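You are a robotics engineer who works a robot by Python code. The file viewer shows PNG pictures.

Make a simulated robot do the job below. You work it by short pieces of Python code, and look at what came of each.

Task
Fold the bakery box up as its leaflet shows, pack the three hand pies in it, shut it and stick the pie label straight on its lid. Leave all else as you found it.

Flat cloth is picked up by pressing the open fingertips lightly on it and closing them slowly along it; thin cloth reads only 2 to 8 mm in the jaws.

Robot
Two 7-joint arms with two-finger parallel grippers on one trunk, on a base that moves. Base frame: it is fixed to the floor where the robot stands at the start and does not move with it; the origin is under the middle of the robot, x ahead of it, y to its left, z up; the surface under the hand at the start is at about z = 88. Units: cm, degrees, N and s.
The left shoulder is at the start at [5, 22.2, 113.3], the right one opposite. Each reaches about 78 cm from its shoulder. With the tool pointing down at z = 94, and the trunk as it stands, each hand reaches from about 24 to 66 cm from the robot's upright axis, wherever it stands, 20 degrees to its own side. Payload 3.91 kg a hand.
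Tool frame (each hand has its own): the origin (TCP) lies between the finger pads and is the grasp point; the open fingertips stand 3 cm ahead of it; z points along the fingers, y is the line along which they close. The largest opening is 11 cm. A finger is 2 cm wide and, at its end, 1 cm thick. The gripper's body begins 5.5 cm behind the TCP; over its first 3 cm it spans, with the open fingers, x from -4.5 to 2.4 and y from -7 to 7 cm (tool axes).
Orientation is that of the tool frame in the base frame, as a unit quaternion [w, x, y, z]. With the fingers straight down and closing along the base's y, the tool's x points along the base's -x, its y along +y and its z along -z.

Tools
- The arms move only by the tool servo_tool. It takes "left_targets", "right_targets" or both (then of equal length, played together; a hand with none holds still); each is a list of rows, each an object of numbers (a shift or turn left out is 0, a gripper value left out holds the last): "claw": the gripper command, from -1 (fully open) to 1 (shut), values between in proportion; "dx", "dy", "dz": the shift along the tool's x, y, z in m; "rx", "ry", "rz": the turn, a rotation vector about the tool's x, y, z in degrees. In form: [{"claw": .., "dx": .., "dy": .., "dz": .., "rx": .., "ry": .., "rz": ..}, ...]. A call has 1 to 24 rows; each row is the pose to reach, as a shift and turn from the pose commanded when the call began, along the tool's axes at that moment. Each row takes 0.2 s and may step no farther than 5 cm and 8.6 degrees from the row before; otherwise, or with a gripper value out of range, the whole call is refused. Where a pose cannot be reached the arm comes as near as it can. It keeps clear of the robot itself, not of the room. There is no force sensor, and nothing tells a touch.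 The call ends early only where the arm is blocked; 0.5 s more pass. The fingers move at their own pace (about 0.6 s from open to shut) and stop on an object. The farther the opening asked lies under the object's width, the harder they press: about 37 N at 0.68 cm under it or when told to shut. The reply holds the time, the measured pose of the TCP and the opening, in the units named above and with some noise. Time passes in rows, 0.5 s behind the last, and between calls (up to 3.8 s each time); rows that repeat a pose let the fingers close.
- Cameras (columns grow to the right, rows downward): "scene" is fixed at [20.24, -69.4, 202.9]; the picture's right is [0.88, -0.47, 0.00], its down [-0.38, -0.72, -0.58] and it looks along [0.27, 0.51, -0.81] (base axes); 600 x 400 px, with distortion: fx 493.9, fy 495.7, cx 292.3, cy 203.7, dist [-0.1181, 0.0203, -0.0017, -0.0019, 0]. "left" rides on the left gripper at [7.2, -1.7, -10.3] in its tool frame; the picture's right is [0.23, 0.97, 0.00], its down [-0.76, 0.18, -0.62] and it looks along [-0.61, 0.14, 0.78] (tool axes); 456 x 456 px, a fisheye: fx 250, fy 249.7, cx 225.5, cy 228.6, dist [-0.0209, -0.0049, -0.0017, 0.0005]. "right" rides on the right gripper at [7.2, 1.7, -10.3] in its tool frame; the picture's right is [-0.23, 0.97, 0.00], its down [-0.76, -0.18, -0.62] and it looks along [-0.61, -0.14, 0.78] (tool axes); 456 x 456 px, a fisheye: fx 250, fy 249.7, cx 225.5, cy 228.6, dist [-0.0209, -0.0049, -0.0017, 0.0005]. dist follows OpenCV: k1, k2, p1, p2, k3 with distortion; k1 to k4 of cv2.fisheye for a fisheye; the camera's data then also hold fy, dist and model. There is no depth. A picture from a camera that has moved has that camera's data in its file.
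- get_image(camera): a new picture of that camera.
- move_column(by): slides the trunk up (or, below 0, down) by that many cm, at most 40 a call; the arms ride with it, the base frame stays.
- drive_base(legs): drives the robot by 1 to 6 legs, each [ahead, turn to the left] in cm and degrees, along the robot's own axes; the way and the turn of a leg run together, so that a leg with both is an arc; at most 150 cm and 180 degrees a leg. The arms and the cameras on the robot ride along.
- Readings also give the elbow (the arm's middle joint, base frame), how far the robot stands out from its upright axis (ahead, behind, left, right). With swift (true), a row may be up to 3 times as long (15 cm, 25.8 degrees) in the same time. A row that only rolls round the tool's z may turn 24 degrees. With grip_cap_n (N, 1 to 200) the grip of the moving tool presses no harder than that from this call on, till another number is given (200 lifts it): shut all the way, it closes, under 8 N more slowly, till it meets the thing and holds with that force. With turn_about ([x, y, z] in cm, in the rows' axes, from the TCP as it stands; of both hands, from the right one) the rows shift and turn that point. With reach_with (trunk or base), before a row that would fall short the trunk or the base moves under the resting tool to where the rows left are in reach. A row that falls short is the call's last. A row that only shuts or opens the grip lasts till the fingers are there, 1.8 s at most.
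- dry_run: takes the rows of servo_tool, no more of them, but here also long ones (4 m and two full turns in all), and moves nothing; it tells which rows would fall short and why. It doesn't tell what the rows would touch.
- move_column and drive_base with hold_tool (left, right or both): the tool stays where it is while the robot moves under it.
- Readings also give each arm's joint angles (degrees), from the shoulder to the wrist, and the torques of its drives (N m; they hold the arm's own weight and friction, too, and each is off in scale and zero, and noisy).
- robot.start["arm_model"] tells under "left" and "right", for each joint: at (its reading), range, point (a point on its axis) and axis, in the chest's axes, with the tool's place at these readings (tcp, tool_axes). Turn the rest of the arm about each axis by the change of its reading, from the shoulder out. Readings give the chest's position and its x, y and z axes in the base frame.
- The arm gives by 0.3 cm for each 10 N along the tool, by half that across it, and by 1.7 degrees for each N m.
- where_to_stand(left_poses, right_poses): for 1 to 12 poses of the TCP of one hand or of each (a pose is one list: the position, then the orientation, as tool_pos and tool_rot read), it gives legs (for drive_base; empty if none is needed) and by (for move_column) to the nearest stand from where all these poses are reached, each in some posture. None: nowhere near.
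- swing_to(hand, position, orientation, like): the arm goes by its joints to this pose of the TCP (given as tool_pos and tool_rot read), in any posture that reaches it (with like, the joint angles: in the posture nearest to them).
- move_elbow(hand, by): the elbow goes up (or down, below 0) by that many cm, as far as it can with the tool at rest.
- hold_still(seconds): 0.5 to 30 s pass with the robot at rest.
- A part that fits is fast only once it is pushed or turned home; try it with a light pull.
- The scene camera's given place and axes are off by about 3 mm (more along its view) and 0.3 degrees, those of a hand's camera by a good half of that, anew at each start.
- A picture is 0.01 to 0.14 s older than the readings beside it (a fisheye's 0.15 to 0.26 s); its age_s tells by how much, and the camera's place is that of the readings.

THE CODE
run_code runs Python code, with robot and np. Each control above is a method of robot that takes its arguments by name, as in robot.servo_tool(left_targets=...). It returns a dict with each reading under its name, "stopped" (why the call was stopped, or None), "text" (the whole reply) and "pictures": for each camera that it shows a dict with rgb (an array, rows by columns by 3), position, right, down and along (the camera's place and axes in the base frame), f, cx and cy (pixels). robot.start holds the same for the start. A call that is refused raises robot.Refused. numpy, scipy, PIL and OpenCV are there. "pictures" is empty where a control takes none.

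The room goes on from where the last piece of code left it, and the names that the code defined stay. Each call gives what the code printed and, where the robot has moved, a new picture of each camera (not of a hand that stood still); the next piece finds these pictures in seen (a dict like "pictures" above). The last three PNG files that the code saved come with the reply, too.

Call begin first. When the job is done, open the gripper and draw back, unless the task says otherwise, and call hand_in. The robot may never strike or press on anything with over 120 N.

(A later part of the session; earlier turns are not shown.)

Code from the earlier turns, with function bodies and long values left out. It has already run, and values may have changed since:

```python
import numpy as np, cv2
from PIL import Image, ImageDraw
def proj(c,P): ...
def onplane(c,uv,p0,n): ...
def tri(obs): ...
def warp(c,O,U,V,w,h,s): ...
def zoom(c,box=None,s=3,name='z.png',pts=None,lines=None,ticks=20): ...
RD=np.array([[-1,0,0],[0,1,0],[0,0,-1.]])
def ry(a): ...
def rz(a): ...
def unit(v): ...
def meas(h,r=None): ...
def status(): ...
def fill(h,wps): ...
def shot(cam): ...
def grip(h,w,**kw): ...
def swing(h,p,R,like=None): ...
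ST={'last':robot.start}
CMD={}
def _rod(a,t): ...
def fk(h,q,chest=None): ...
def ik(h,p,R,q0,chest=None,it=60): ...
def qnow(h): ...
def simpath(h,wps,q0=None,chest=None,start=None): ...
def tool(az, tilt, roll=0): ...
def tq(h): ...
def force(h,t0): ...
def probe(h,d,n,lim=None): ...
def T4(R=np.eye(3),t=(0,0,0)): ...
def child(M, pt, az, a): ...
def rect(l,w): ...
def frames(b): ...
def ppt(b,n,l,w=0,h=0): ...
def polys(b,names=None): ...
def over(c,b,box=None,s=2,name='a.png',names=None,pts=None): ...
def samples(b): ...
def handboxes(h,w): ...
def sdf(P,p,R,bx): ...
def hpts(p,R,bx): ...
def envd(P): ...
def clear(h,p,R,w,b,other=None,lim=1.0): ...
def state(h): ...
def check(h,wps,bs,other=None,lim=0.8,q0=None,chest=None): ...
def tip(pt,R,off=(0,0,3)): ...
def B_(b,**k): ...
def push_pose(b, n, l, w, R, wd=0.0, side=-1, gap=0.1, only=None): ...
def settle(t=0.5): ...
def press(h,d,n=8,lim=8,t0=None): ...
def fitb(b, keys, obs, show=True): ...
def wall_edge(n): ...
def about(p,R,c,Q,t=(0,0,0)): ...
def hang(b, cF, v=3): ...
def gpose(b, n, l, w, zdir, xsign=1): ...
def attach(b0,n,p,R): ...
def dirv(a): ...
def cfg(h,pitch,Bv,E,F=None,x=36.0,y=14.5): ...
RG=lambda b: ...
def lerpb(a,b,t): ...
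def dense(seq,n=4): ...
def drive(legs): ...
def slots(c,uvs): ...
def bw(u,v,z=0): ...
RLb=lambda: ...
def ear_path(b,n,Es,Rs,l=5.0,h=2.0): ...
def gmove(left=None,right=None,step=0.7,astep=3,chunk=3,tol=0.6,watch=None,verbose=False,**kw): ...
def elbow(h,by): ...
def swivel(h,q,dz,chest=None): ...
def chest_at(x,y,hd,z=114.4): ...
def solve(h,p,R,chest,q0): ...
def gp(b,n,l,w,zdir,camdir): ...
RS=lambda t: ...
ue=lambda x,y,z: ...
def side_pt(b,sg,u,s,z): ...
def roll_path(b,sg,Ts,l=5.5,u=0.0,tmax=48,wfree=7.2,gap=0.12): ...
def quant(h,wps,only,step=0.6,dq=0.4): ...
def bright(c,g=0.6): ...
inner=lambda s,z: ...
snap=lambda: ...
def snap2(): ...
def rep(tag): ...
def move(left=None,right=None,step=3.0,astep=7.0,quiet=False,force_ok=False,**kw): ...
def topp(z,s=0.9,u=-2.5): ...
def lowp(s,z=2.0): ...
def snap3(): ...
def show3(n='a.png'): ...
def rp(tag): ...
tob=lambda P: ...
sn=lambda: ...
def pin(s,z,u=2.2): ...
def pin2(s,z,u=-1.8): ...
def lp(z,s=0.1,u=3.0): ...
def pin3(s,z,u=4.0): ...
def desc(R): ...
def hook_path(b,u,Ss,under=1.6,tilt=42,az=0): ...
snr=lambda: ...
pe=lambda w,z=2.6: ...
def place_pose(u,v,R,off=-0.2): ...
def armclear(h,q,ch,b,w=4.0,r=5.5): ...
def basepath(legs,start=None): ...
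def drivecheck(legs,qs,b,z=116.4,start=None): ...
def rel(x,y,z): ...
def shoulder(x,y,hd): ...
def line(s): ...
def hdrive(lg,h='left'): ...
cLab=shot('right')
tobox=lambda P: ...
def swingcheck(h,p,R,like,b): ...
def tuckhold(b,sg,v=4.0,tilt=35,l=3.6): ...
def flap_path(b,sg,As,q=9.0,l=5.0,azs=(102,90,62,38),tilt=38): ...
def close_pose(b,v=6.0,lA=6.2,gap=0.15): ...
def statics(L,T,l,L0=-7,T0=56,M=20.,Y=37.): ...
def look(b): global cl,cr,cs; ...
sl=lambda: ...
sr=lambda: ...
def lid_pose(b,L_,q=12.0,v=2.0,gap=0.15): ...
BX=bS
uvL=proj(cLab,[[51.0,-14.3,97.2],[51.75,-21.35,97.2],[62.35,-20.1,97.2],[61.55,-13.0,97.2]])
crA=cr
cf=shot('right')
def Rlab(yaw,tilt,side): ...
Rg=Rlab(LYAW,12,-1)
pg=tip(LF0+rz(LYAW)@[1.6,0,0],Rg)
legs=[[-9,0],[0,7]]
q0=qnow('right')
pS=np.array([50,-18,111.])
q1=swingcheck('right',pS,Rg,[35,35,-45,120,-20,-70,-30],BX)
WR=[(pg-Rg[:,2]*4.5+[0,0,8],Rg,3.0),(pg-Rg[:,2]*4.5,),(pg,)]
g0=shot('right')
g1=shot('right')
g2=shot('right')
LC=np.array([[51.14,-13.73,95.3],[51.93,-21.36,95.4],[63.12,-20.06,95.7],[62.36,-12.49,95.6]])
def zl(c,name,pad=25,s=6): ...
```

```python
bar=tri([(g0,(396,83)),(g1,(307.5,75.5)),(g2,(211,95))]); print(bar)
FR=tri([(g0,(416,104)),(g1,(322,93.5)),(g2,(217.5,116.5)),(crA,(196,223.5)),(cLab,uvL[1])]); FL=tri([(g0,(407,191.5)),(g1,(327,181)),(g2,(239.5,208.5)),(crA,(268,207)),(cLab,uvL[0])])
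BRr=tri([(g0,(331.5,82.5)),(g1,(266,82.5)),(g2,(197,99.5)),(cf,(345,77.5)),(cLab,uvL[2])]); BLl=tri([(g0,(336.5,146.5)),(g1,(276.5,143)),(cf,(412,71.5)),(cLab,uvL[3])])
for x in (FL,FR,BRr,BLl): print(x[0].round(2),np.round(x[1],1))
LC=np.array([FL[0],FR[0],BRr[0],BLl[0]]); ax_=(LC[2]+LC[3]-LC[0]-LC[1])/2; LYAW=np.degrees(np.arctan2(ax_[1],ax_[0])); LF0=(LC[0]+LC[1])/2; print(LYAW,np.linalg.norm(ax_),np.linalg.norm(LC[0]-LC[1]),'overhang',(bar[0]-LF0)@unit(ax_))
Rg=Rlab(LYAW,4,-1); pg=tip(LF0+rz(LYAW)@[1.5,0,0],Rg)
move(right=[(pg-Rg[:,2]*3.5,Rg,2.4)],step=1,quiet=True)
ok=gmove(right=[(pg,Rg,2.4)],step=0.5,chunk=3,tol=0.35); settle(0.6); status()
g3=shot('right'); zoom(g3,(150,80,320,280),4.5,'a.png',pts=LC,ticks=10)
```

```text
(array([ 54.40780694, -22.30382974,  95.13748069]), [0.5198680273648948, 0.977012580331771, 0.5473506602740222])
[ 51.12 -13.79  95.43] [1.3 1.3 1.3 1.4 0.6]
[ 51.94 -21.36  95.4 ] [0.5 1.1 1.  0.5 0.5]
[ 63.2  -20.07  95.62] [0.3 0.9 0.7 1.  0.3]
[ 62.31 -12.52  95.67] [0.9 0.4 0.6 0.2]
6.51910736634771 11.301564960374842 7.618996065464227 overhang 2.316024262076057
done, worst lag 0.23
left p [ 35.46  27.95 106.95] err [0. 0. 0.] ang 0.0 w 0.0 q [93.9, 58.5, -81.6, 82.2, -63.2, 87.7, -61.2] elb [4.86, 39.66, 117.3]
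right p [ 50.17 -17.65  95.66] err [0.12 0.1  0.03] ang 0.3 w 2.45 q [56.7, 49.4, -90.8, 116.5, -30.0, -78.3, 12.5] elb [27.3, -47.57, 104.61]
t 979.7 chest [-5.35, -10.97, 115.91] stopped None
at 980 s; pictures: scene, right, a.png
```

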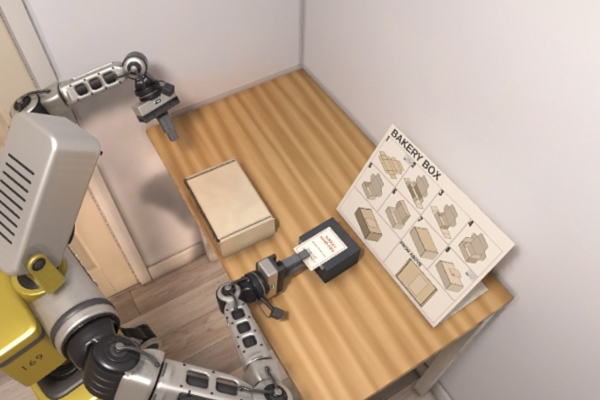

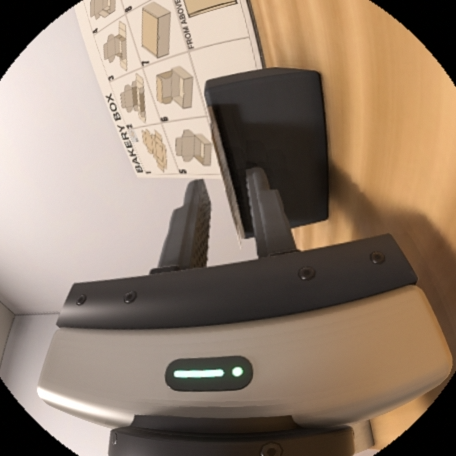

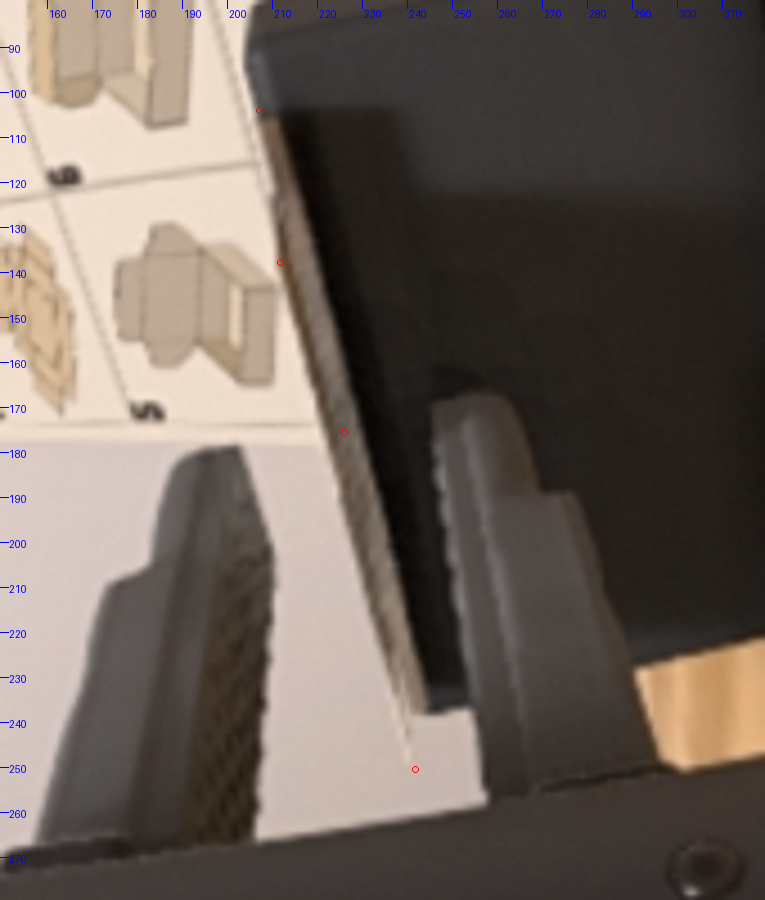

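```python
ims=[]; s2=lambda: ims.append(np.array(zoom(shot('right'),(150,50,340,280),2.4,None,ticks=0)))
grip('right',0,grip_cap_n=20); settle(0.6); print(ST['last']['right_gripper_width']); tr0=tq('right'); s2()
for d in ([0,0,0.4],[0,0,0.8],[-0.1,0,1.4]):
    move(right=[(pg+d,)],step=0.3,quiet=True); print(force('right',tr0).round(1),(meas('right')[0]-CMD['right'][0]).round(2)); s2()
Image.fromarray(np.vstack([np.hstack(ims[:2]),np.hstack(ims[2:])])).save('a.png')
zoom(shot('scene'),(260,195,380,300),6,'b.png')
```

```text
right width 0.0
0.0
[ 2.5  2.8 -2.8] [0.03 0.01 0.11]
[-1.   1.1 -3.7] [0.15 0.03 0.06]
[ 1.   1.6 -3.8] [0.09 0.05 0.02]
at 984 s; pictures: scene, right, a.png, b.png
```

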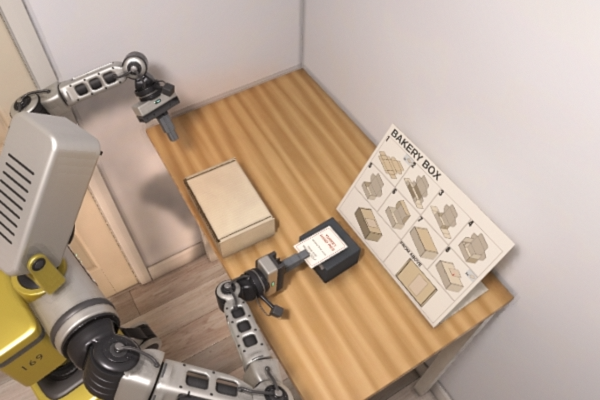

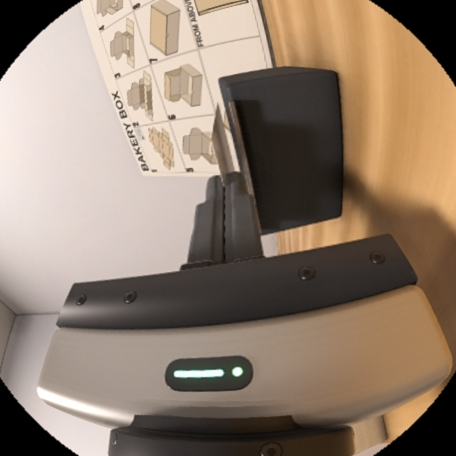

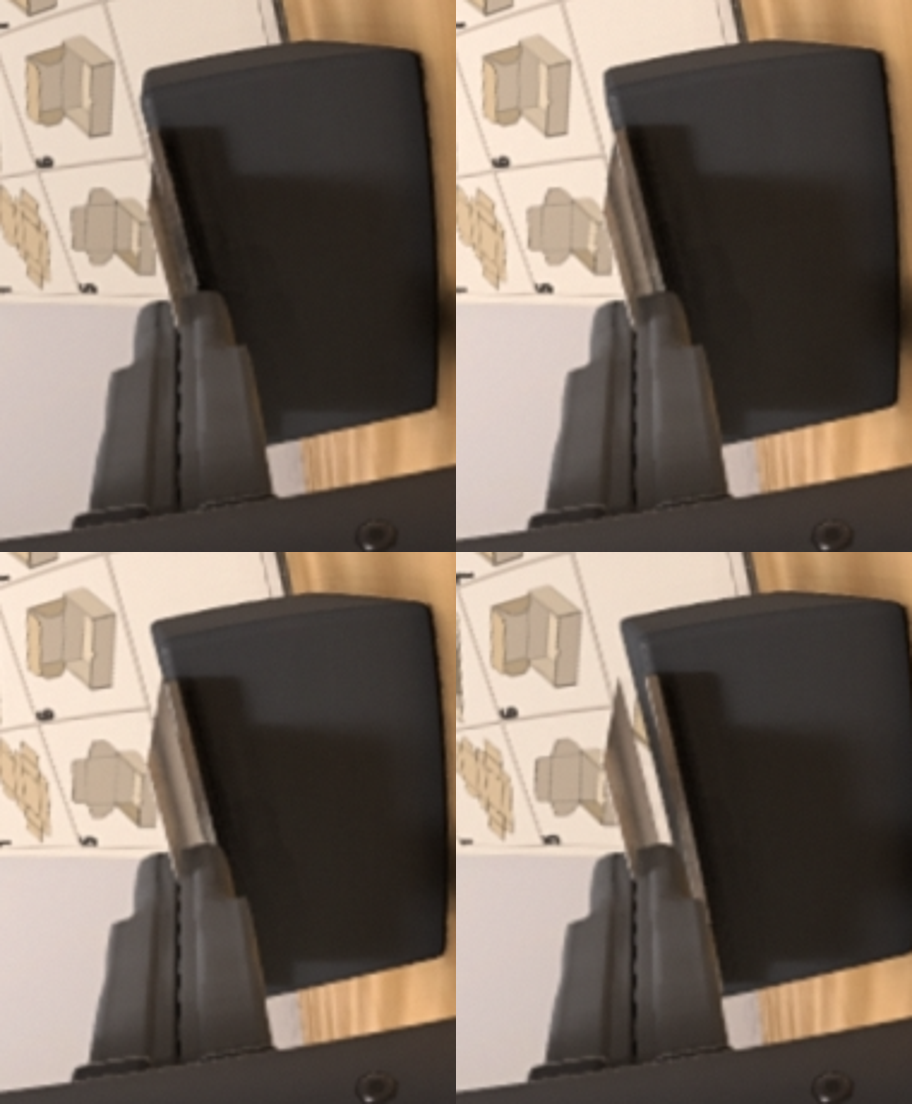

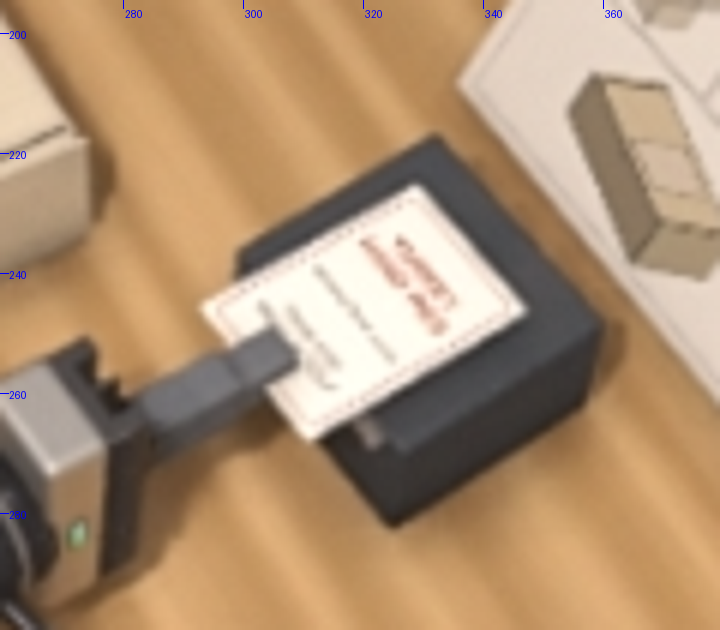

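```python
move(right=[(pg+[-0.5,0,3],),(pg+[-3,0,7],)],step=0.8); settle(0.6)
g4=shot('right'); zoom(g4,(150,50,340,280),4,'a.png',ticks=10)
zoom(shot('scene'),(250,170,380,300),6,'b.png')
```

```text
left p [ 35.46  27.95 106.95] err [0. 0. 0.] ang 0.0 w 0.0 q [93.9, 58.5, -81.6, 82.2, -63.2, 87.7, -61.2] elb [4.86, 39.66, 117.3]
right p [ 47.02 -17.71 102.64] err [-0.03  0.04  0.01] ang 0.2 w 0.0 q [60.8, 52.7, -85.8, 130.0, -22.0, -85.2, 3.1] elb [27.51, -48.53, 106.46]
t 986.4 chest [-5.35, -10.97, 115.91] stopped None
at 987 s; pictures: scene, right, a.png, b.png
```

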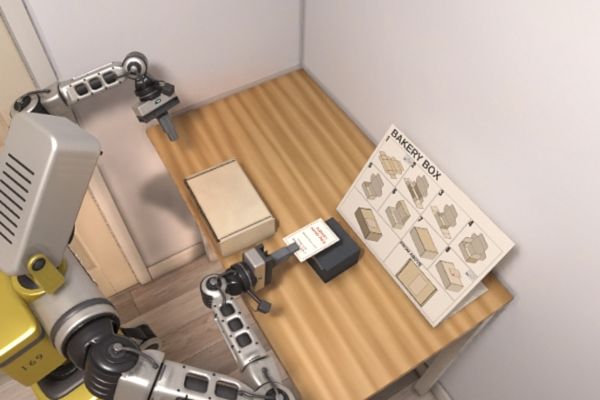

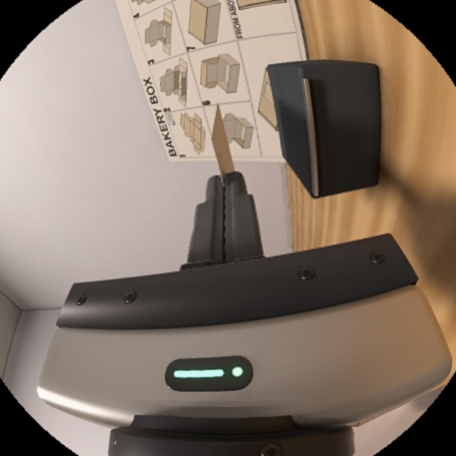

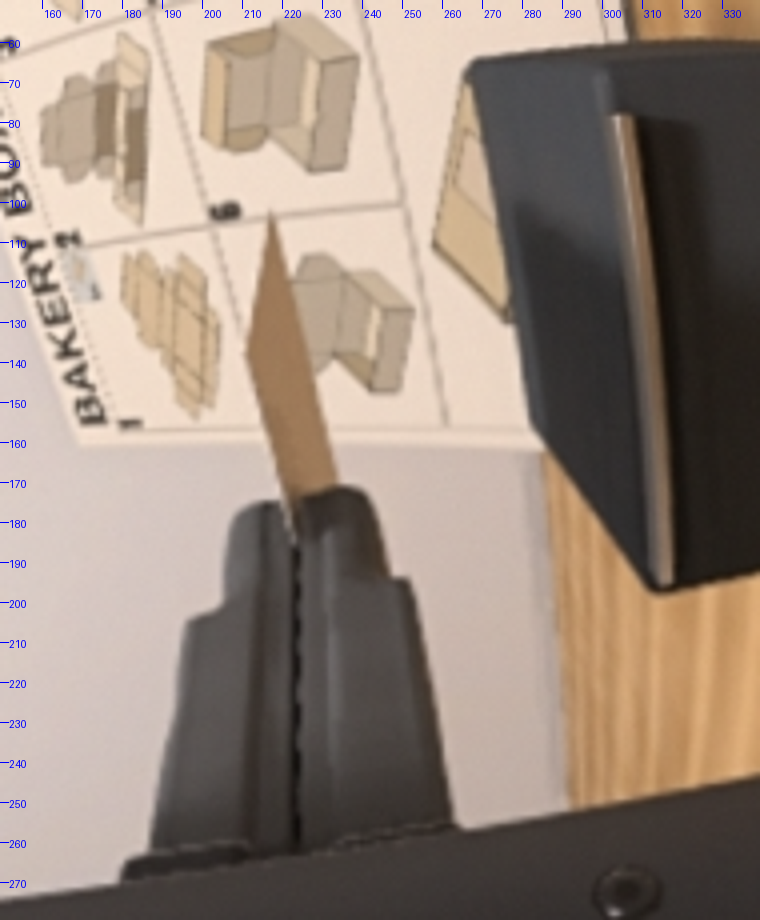

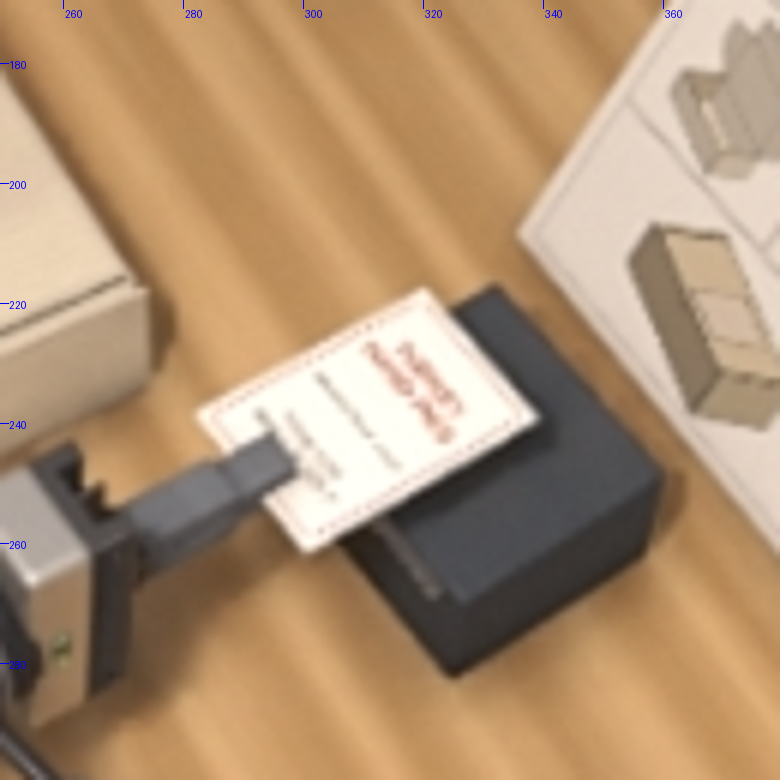

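```python
LH_=dict(x0=0.1,z0=1.4,a=0.0,len=11.35,w=7.62)   # label in the right tool frame
def lab_pts(p,R,d=None):
    d=d or LH_; Q=ry(d['a']); return np.array([p+R@(np.array([d['x0'],0,d['z0']])+Q@[s*d['w']/2,0,l]) for s,l in ((-1,0),(1,0),(1,d['len']),(-1,d['len']))])
ZL=96.2
def lab_pose(b,h,tilt=8.5,u=-0.05,v=-2.0):
    R=Rlab(b['yaw'],tilt,-1)@ry(-LH_['a']); far=ppt(b,'floor',u+LH_['len']/2,v,0); far[2]=ZL+h
    P=lab_pts(np.zeros(3),R); return far-(P[2]+P[3])/2,R
ph_,Rh3=lab_pose(BX,2.5)
Rpp=tool(-72,22); ppv=tip(bw(5,-1,8+8),Rpp)
WR=[([43,-12,105],),(ph_+[0,0,3],Rh3),(ph_,)]
check('right',WR,BX,lim=3)
WL=[([42,18,110],Rpp,0),(ppv,Rpp,0)]
check('left',WL,BX,other=(ph_,Rh3,0),lim=4)
move(right=WR,step=1.5,astep=4,quiet=True)
move(left=WL,step=2); settle(1.0)
cl=shot('left'); P_=lab_pts(*meas('right')); zoom(cl,None,2,'a.png',lines=[np.vstack([P_,P_[:1]])]+list(polys(BX,['L','KL','KR']).values()))
```

```text
0 [ 43. -12. 105.]  [  63   39  -85  132  -21 -100   -4] el [ 30 -42 105] {}
1 [ 35.9   6.  103.6]  [  55   -5  -82  103  -31 -114  -15] el [ 27 -21  99] {}
2 [ 35.9   6.  100.6]  [  52   -4  -84  101  -33 -112  -11] el [ 27 -21  98] {}
0 [ 42.  18. 110.]  [100  38 -84  74 -69  89 -47] el [ 13  34 121] {}
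1 [ 47.5   8.4 107. ]  [ 98  20 -86  62 -71  83 -43] el [ 19  27 120] {}
left p [ 47.47   8.61 106.93] err [-0.02  0.19 -0.05] ang 0.3 w 0.0 q [96.6, 20.0, -84.4, 62.3, -72.8, 84.0, -43.4] elb [19.35, 26.98, 119.72]
right p [ 35.91   6.15 100.69] err [0.01 0.14 0.11] ang 0.4 w 0.0 q [38.1, -6.8, -73.7, 100.9, -47.7, -102.7, -22.6] elb [21.84, -21.26, 93.43]
t 994.6 chest [-5.39, -10.85, 116.07] stopped None
at 996 s; pictures: scene, right, left, a.png
```

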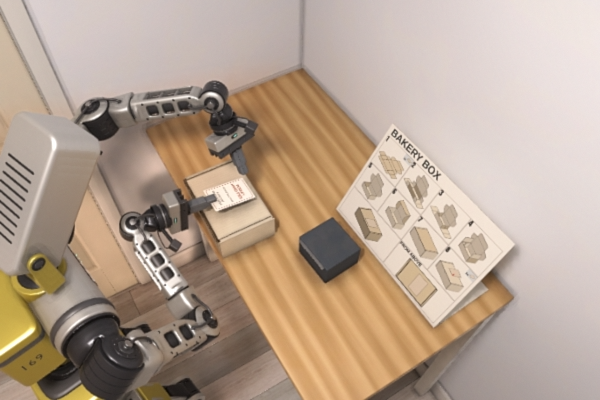

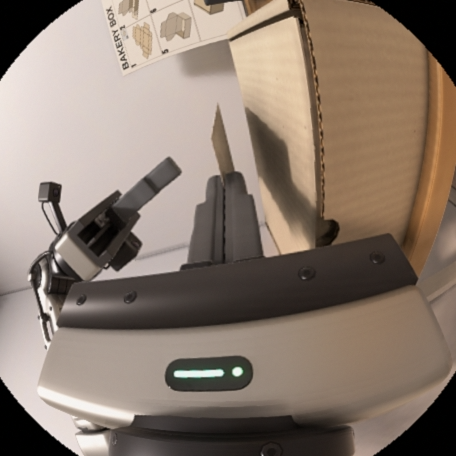

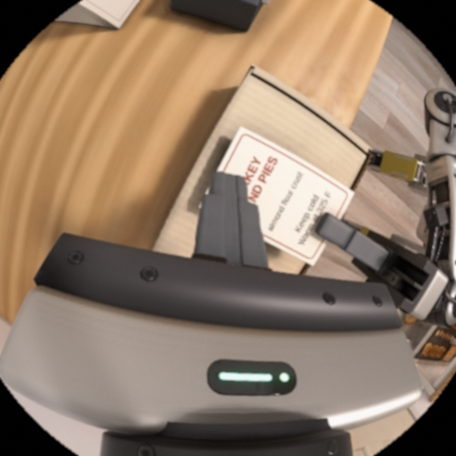

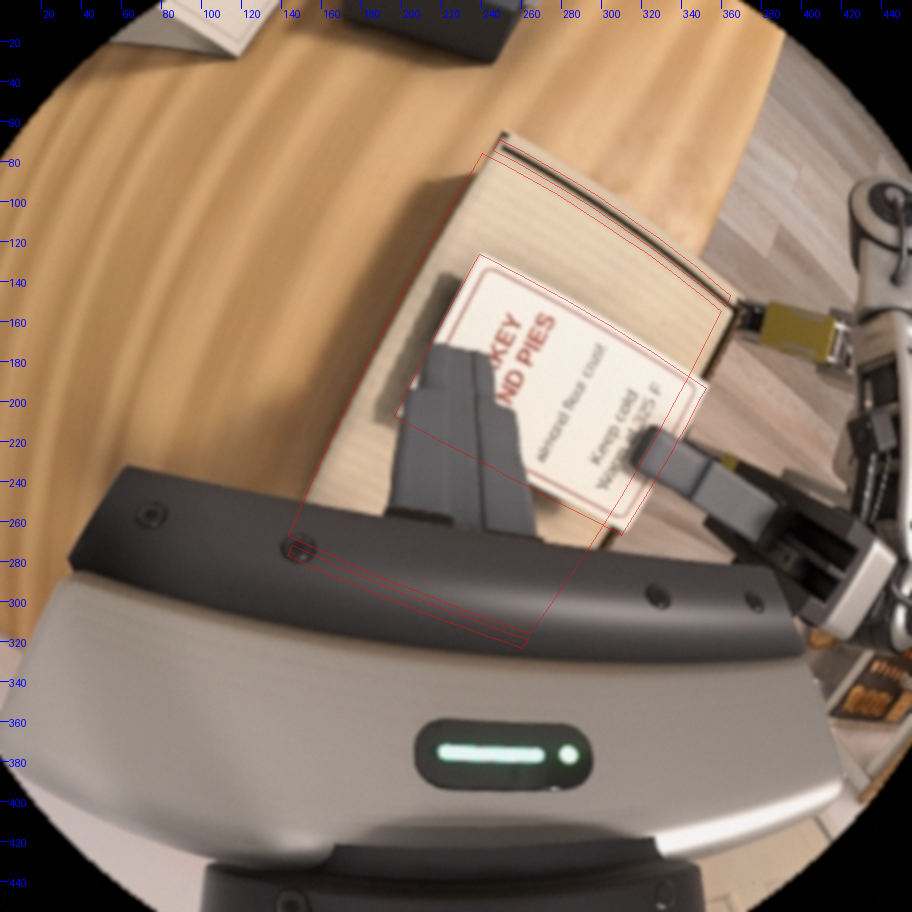

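```python
move(left=[([43,19,108],tool(-88,32),10)],step=2,quiet=True); settle(1.0); v1=shot('left')
P_=lab_pts(*meas('right'))
def lidtop(c,name,z=96.2,s=34):
    O=bw(9.5,13.5,0); O[2]=z; Uv=-frames(BX)['floor'][0][:3,1]; Vv=-frames(BX)['floor'][0][:3,0]
    im=Image.fromarray(warp(c,O,Uv,Vv,27,19,s)); d=ImageDraw.Draw(im,'RGBA')
    for v in range(-12,14,2): x=(13.5-v)*s; d.line([(x,0),(x,19*s)],fill=(0,0,255,45)); d.text((x+2,2),str(v),fill=(0,0,255,255))
    for u in range(-8,10,2): y=(9.5-u)*s; d.line([(0,y),(27*s,y)],fill=(0,0,255,45)); d.text((2,y),str(u),fill=(0,0,255,255))
    im.save(name); return im
lidtop(v1,'a.png')
zoom(v1,(130,10,380,260),3.8,'b.png',lines=[np.vstack([P_,P_[:1]])],ticks=10)
```

```text
at 998 s; pictures: scene, left, a.png, b.png
```

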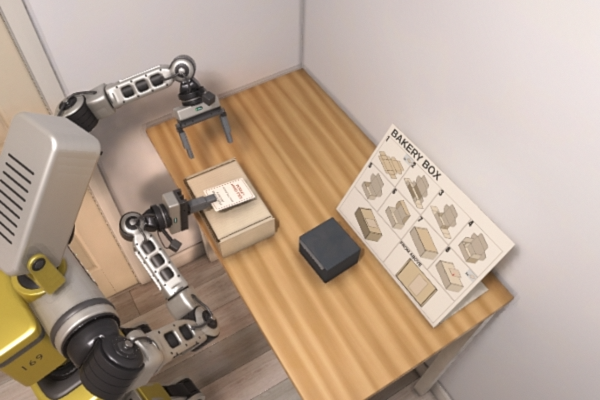

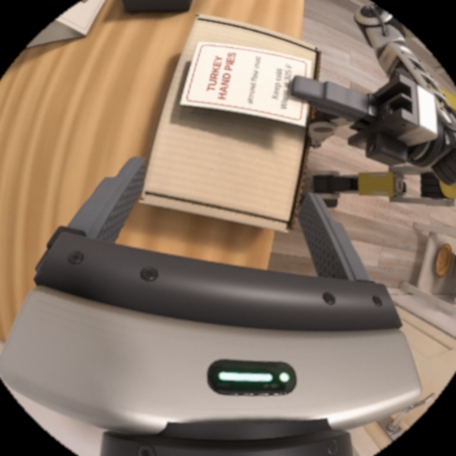

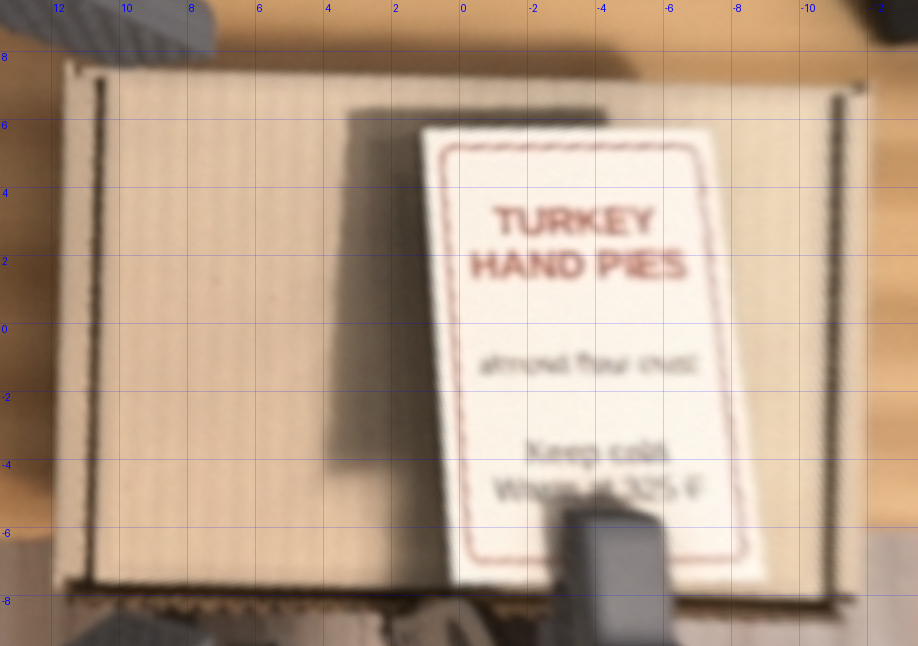

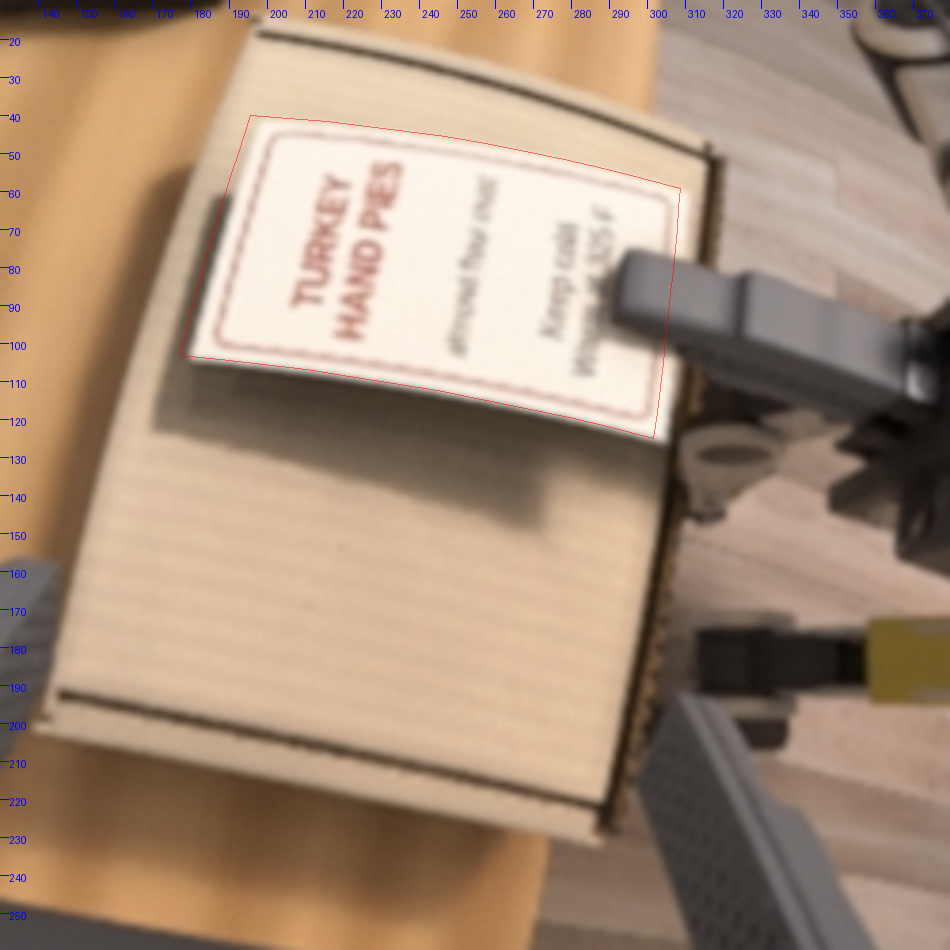

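```python
def lidfit(b,pts):
    # pts: rectified (u,v) of gap-line ends: BL, FL, BR, FR ; back edge u at left/right ; front edge u at left/right
    (BLg,FLg,BRg,FRg,bk,fr)=pts
    a=np.mean([np.arctan2(BLg[1]-FLg[1],BLg[0]-FLg[0]),np.arctan2(BRg[1]-FRg[1],BRg[0]-FRg[0]),np.arctan2(bk[1]-bk[0],21.6),np.arctan2(fr[1]-fr[0],21.6)])
    c=ppt(b,'floor',(np.mean(bk)+np.mean(fr))/2,np.mean([BLg[1],FLg[1],BRg[1],FRg[1]]),0)
    return c,b['yaw']+np.degrees(a)
cL,yawL=lidfit(BX,((7.0,10.55),(-7.4,10.87),(6.6,-11.15),(-8.1,-10.85),(7.45,7.0),(-7.55,-8.1))); print(cL,yawL)
p,R=meas('right')
Q=onplane(v1,[(305,126),(311,60),(197.5,41.5),(177,104.5)],p,R[:,1]); T_=(Q-p)@R; print(T_.round(2))
axl=(T_[2]+T_[3]-T_[0]-T_[1])/2; acr=(T_[1]+T_[2]-T_[0]-T_[3])/2
print('len',np.linalg.norm(axl),'w',np.linalg.norm(acr),'a',np.degrees(np.arctan2(axl[0],axl[2])),np.degrees(np.arctan2(-acr[2],acr[0])),'centre',T_.mean(0))
Q0=onplane(cl,[(311,265.5),(353.5,191.5),(239,126)],p,R[:,1]); print(((Q0-p)@R).round(2))
lidtop(cl,'a.png')
```

```text
[42.51312483  8.01231985 88.2       ] 0.8169700761670431
[[-3.73  0.    1.07]
 [ 3.89  0.    1.14]
 [ 3.72  0.   12.49]
 [-3.85 -0.   12.69]]
len 11.485518864426197 w 7.5942902451052845 a -0.7095540116401634 0.4994085797809078 centre [0.00572422 0.         6.84668897]
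[[-3.54  0.    1.42]
 [ 4.13 -0.    1.41]
 [ 3.95  0.   12.77]]
at 998 s; pictures: a.png
```

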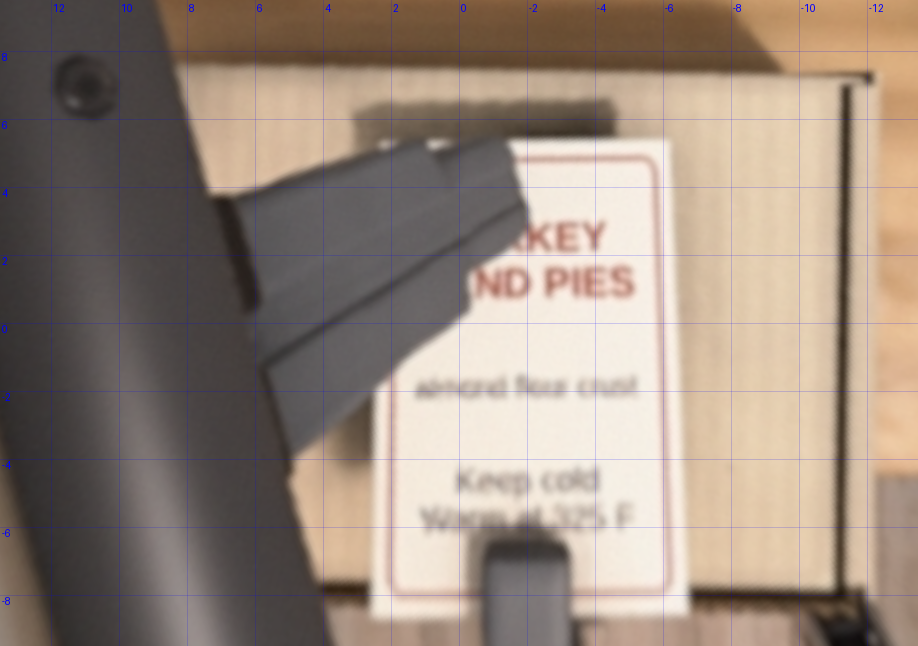

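```python
LH_.update(x0=0.06,z0=1.12,a=-0.3,len=11.42)
cc=cL-rz(yawL)@[0.18,0,0]   # lid centre lies 0.18 behind the floor's centre in my model
BX=B_(BX,x=float(cc[0]),y=float(cc[1]),yaw=float(yawL))
ph_,Rh3=lab_pose(BX,0.7,u=0.18-0.1)
print(clear('right',ph_-[0,0,0.7],Rh3,0,BX,None,1.5))
move(right=[(ph_+[0,0,1],Rh3),(ph_,)],step=0.5); settle(1.0)
v2=shot('left'); P_=lab_pts(*meas('right')); lidtop(v2,'a.png')
zoom(v2,(130,10,380,260),3.8,'b.png',lines=[np.vstack([P_,P_[:1]])],ticks=10)
g5=shot('right'); zoom(bright(g5,0.7),(170,60,340,280),4,'c.png',ticks=10)
Mi=np.linalg.inv(frames(BX)['floor'][0]); print(tobox(P_).round(2))
```

```text
{'f+:L': 0.5, 'f+:T': 0.6, 'f+:F': 0.7}
left p [ 43.11  18.99 107.86] err [ 0.11 -0.01 -0.14] ang 0.3 w 10.0 q [92.8, 34.7, -78.0, 61.7, -63.4, 94.0, -71.2] elb [15.15, 33.16, 117.91]
right p [35.68  5.96 98.81] err [-0.07 -0.02  0.06] ang 0.2 w 0.0 q [33.8, -7.8, -72.5, 98.1, -52.4, -100.5, -21.8] elb [19.76, -21.29, 92.17]
t 999.5 chest [-5.25, -10.96, 116.05] stopped None
[[-5.56  1.79 10.43]
 [-5.56 -5.83 10.43]
 [ 5.72 -5.83  8.71]
 [ 5.73  1.79  8.71]]
at 1000 s; pictures: scene, right, a.png, b.png, c.png
```

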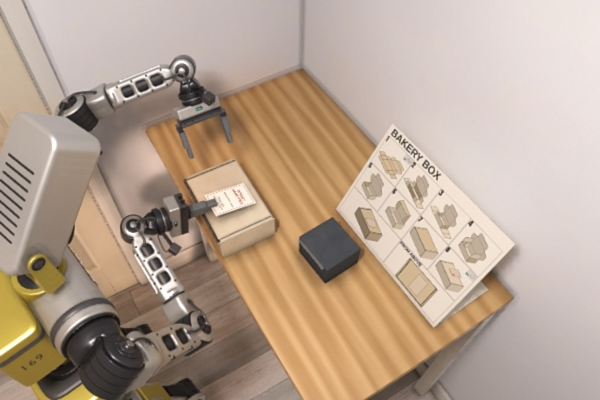

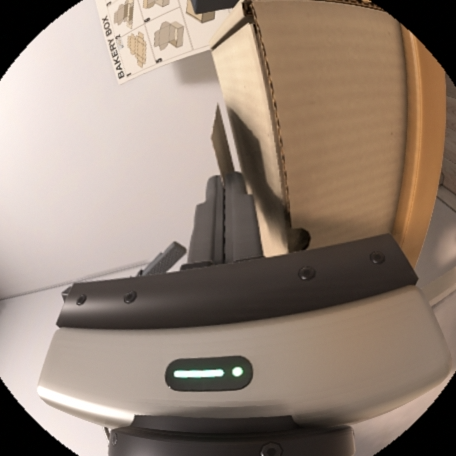

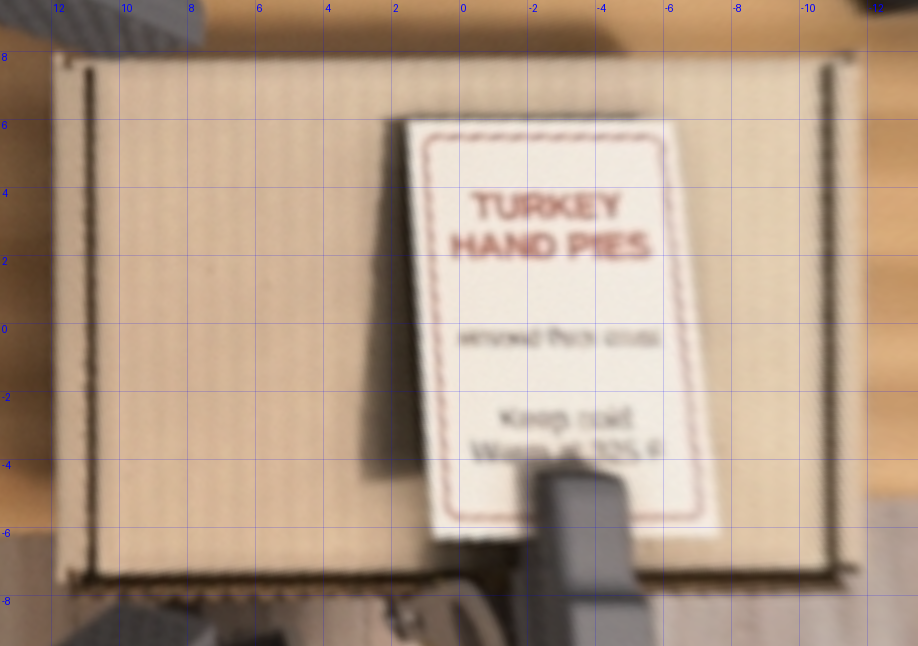

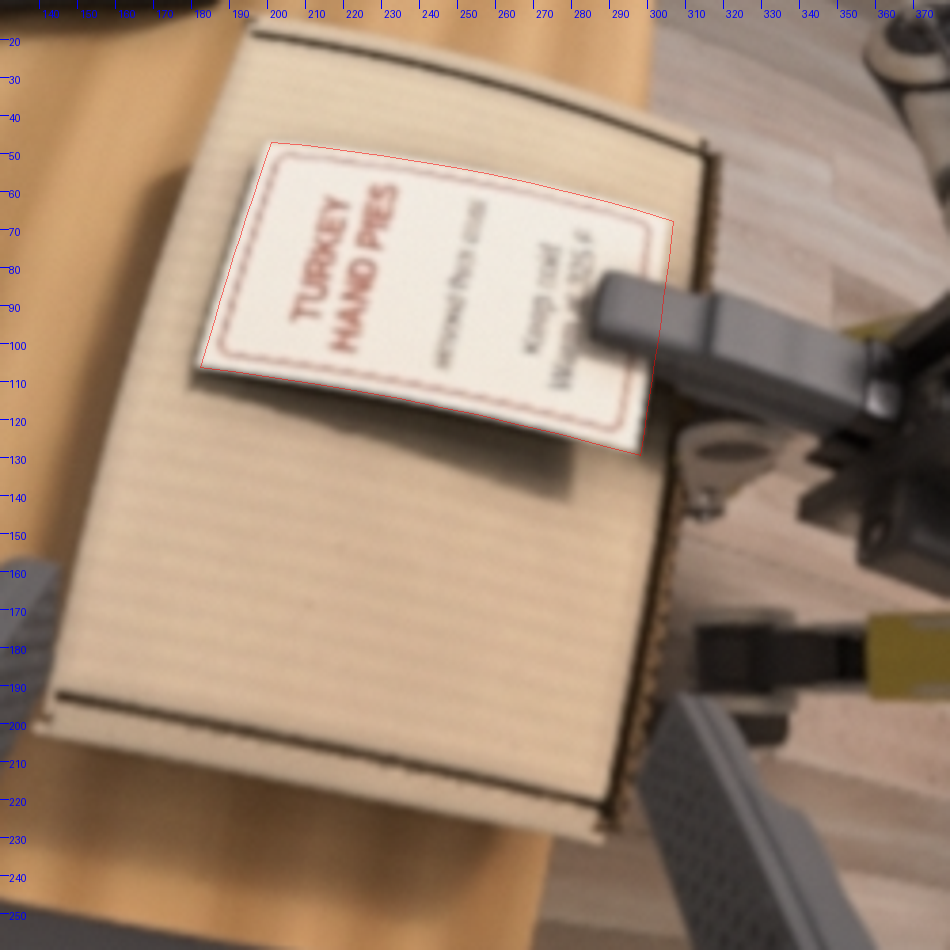

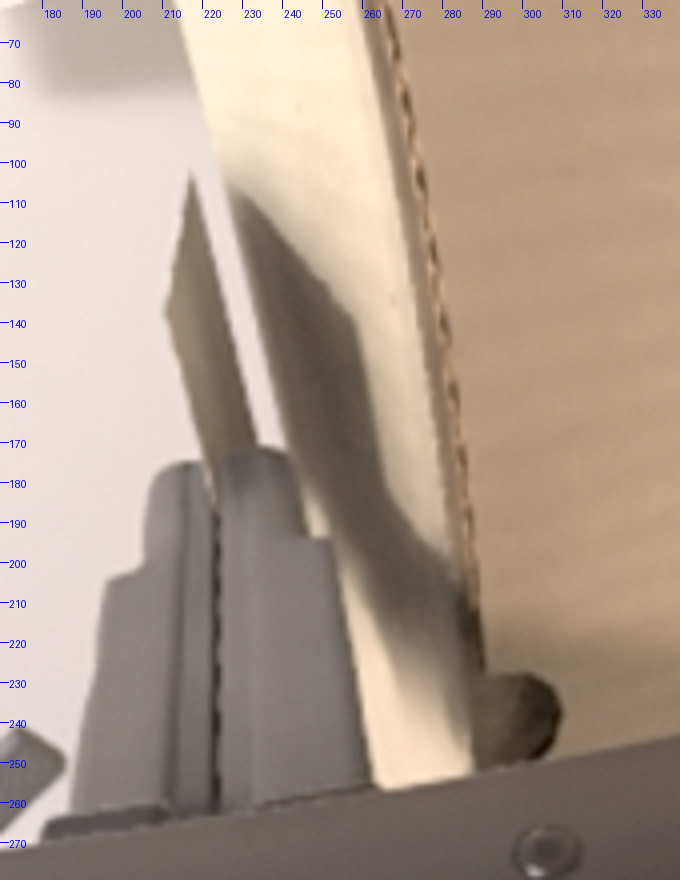

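```python
ims=[]; s2=lambda: ims.append(np.array(zoom(bright(shot('right'),0.7),(190,80,300,270),3,None,ticks=0)))
tr0=tq('right')
for h_ in (0.35,0.15,0.0):
    move(right=[(lab_pose(BX,h_,u=0.08)[0],)],step=0.2,quiet=True); settle(0.5); s2(); print(meas('right')[0],force('right',tr0).round(1))
Image.fromarray(np.hstack(ims)).save('c.png')
v3=shot('left'); lidtop(v3,'a.png')
```

```text
[35.78  5.96 98.41] [ 0.3  0.  -0.6]
[35.78  5.91 98.37] [ 1.   0.6 -0.4]
[35.77  5.94 98.09] [-0.1  0.1 -0.2]
at 1004 s; pictures: scene, right, c.png, a.png
```

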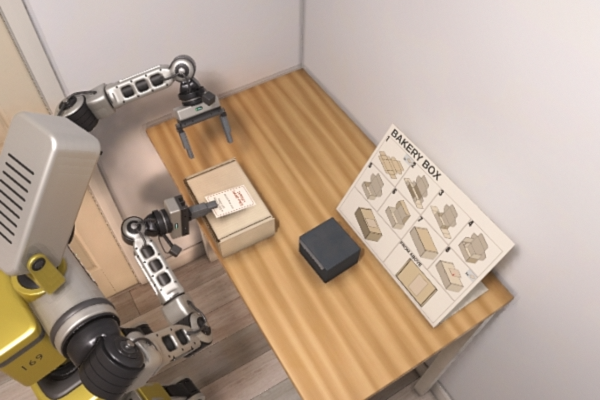

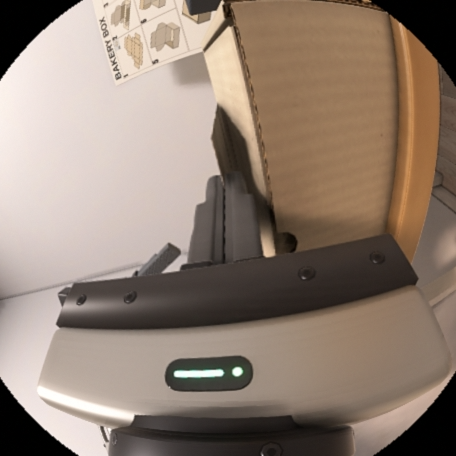

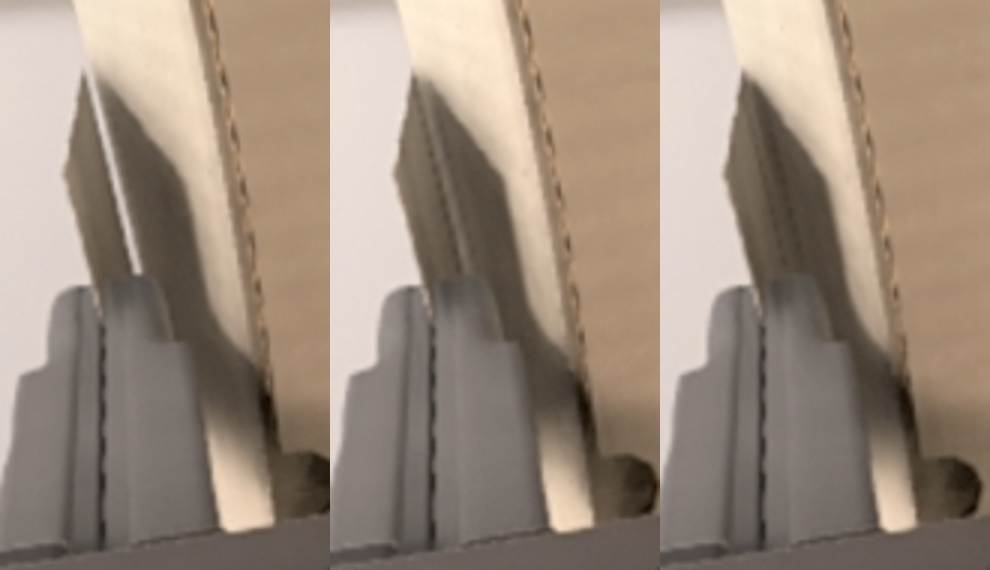

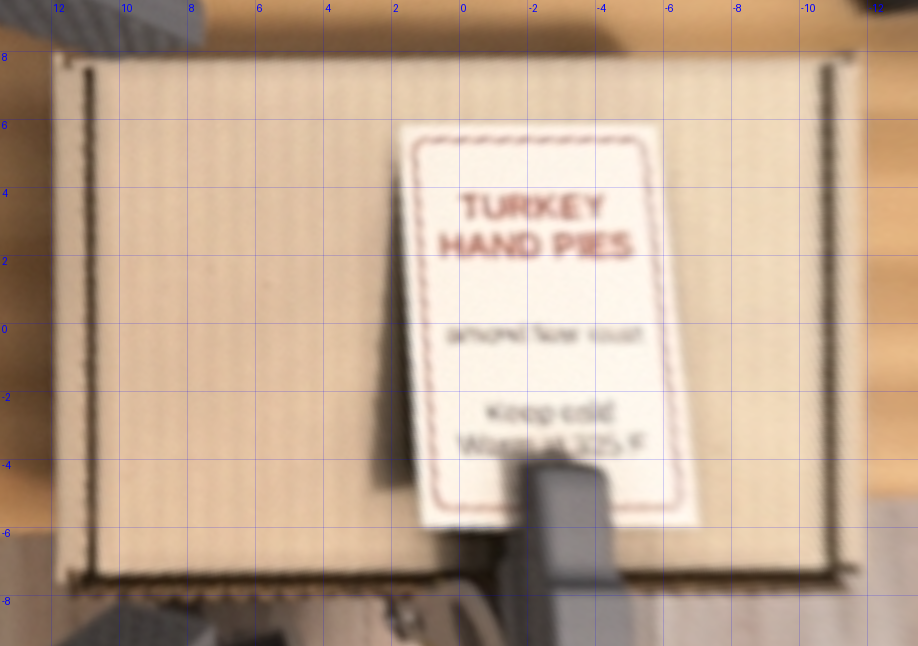

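```python
Rpp=tool(-90+BX['yaw'],18)
def lp_(u,v,z): return tip(bw(u,v,8.0+z),Rpp,(-1,0,3))
WL=[([46,12,108],Rpp,0),(lp_(5.6,-2,2.5),Rpp,0),(lp_(5.6,-2,0.7),)]
check('left',WL+[(lp_(5.6,-2,0.1),)],BX,lim=3)
grip('left',0,grip_cap_n=20)
move(left=WL,step=1.3,quiet=True); settle(0.8); tl0=tq('left'); z0=meas('left')[0][2]-CMD['left'][0][2]
for z in (0.45,0.3,0.17,0.05,-0.07,-0.18):
    move(left=[(lp_(5.6,-2,z),)],quiet=True); F=force('left',tl0); print(z,F.round(1),(meas('left')[0]-CMD['left'][0]).round(2))
    if F[2]>3.5 and z<0.2: break
g6=shot('right'); zoom(bright(g6,0.7),(150,60,320,280),4,'c.png',ticks=10)
```

```text
0 [ 46.  12. 108.]  [ 98  21 -84  58 -72  94 -64] el [ 19  27 120] {}
1 [ 48.    6.1 101.9]  [ 93  12 -86  54 -75  86 -62] el [ 21  23 117] {'f+:L': 2.7, 'f-:B': 2.9, 'f-:L': 2.7}
2 [ 48.    6.1 100.1]  [ 91  12 -87  55 -75  85 -62] el [ 21  24 117] {'f+:B': 2.2, 'f+:L': 0.9, 'f-:B': 1.4, 'f-:L': 0.9}
3 [48.   6.1 99.5]  [ 90  13 -87  55 -76  84 -62] el [ 21  24 116] {'f+:B': 2.1, 'f+:L': 0.3, 'f-:B': 1.1, 'f-:L': 0.3}
left width 0.0
0.45 [-0.2  0.   1. ] [0.06 0.01 0.03]
0.3 [ 0.6 -0.5  0.5] [-0.14 -0.04 -0.08]
0.17 [-1.6 -0.2  2.7] [-0.12  0.    0.05]
0.05 [ 0.1 -0.4  3.7] [-0.04  0.09  0.1 ]
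at 1014 s; pictures: scene, left, c.png
```

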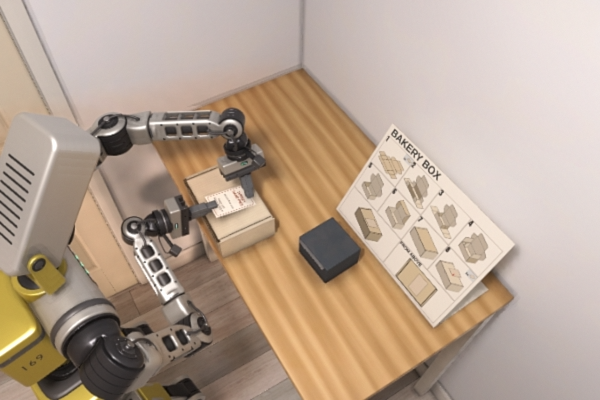

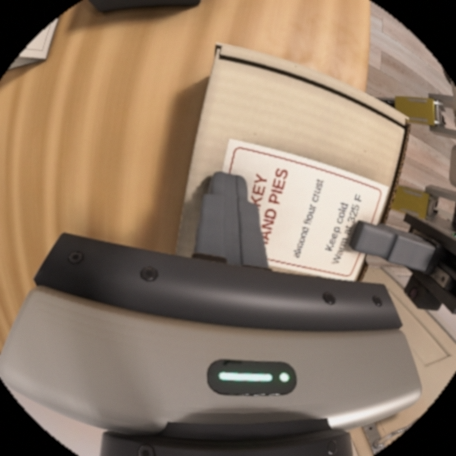

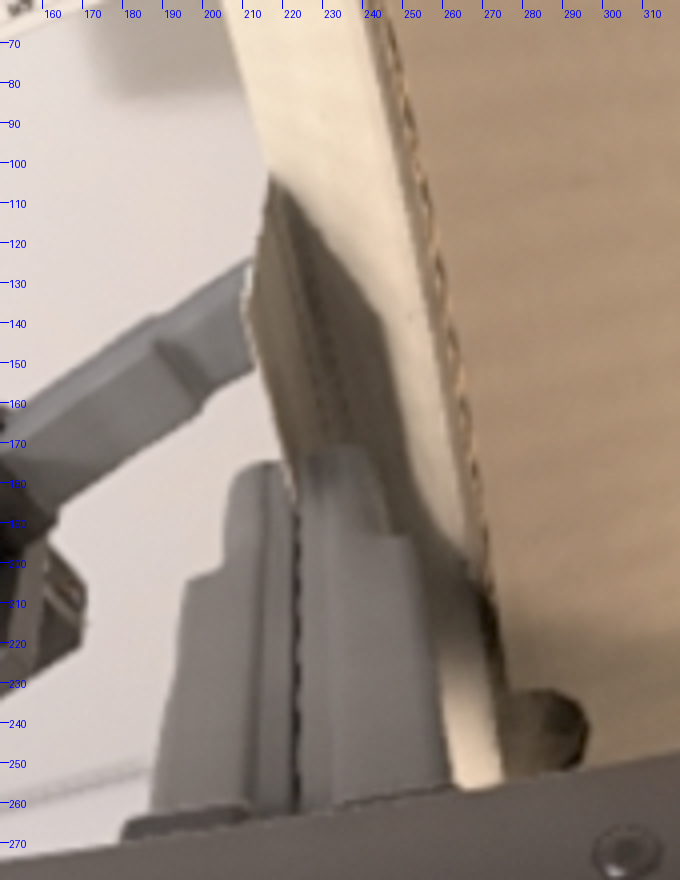

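```python
ims=[]; s2=lambda: ims.append(np.array(zoom(bright(shot('right'),0.7),(180,80,300,270),2.5,None,ticks=0)))
p,R=CMD['right']
move(right=[(p+[0,0,0.15],None,0.6),(None,None,0.6),(None,None,0.6)],quiet=True); print(ST['last']['right_gripper_width']); s2()
bk=rz(BX['yaw'])@[-1,0,0]
for d in (1.0,2.2,4.0):
    move(right=[(p+[0,0,0.15]+bk*d,)],step=0.3,quiet=True); s2()
Image.fromarray(np.hstack(ims)).save('c.png')
settle(0.6); v4=shot('left'); lidtop(v4,'a.png')
```

```text
0.98
at 1019 s; pictures: scene, right, c.png, a.png
```

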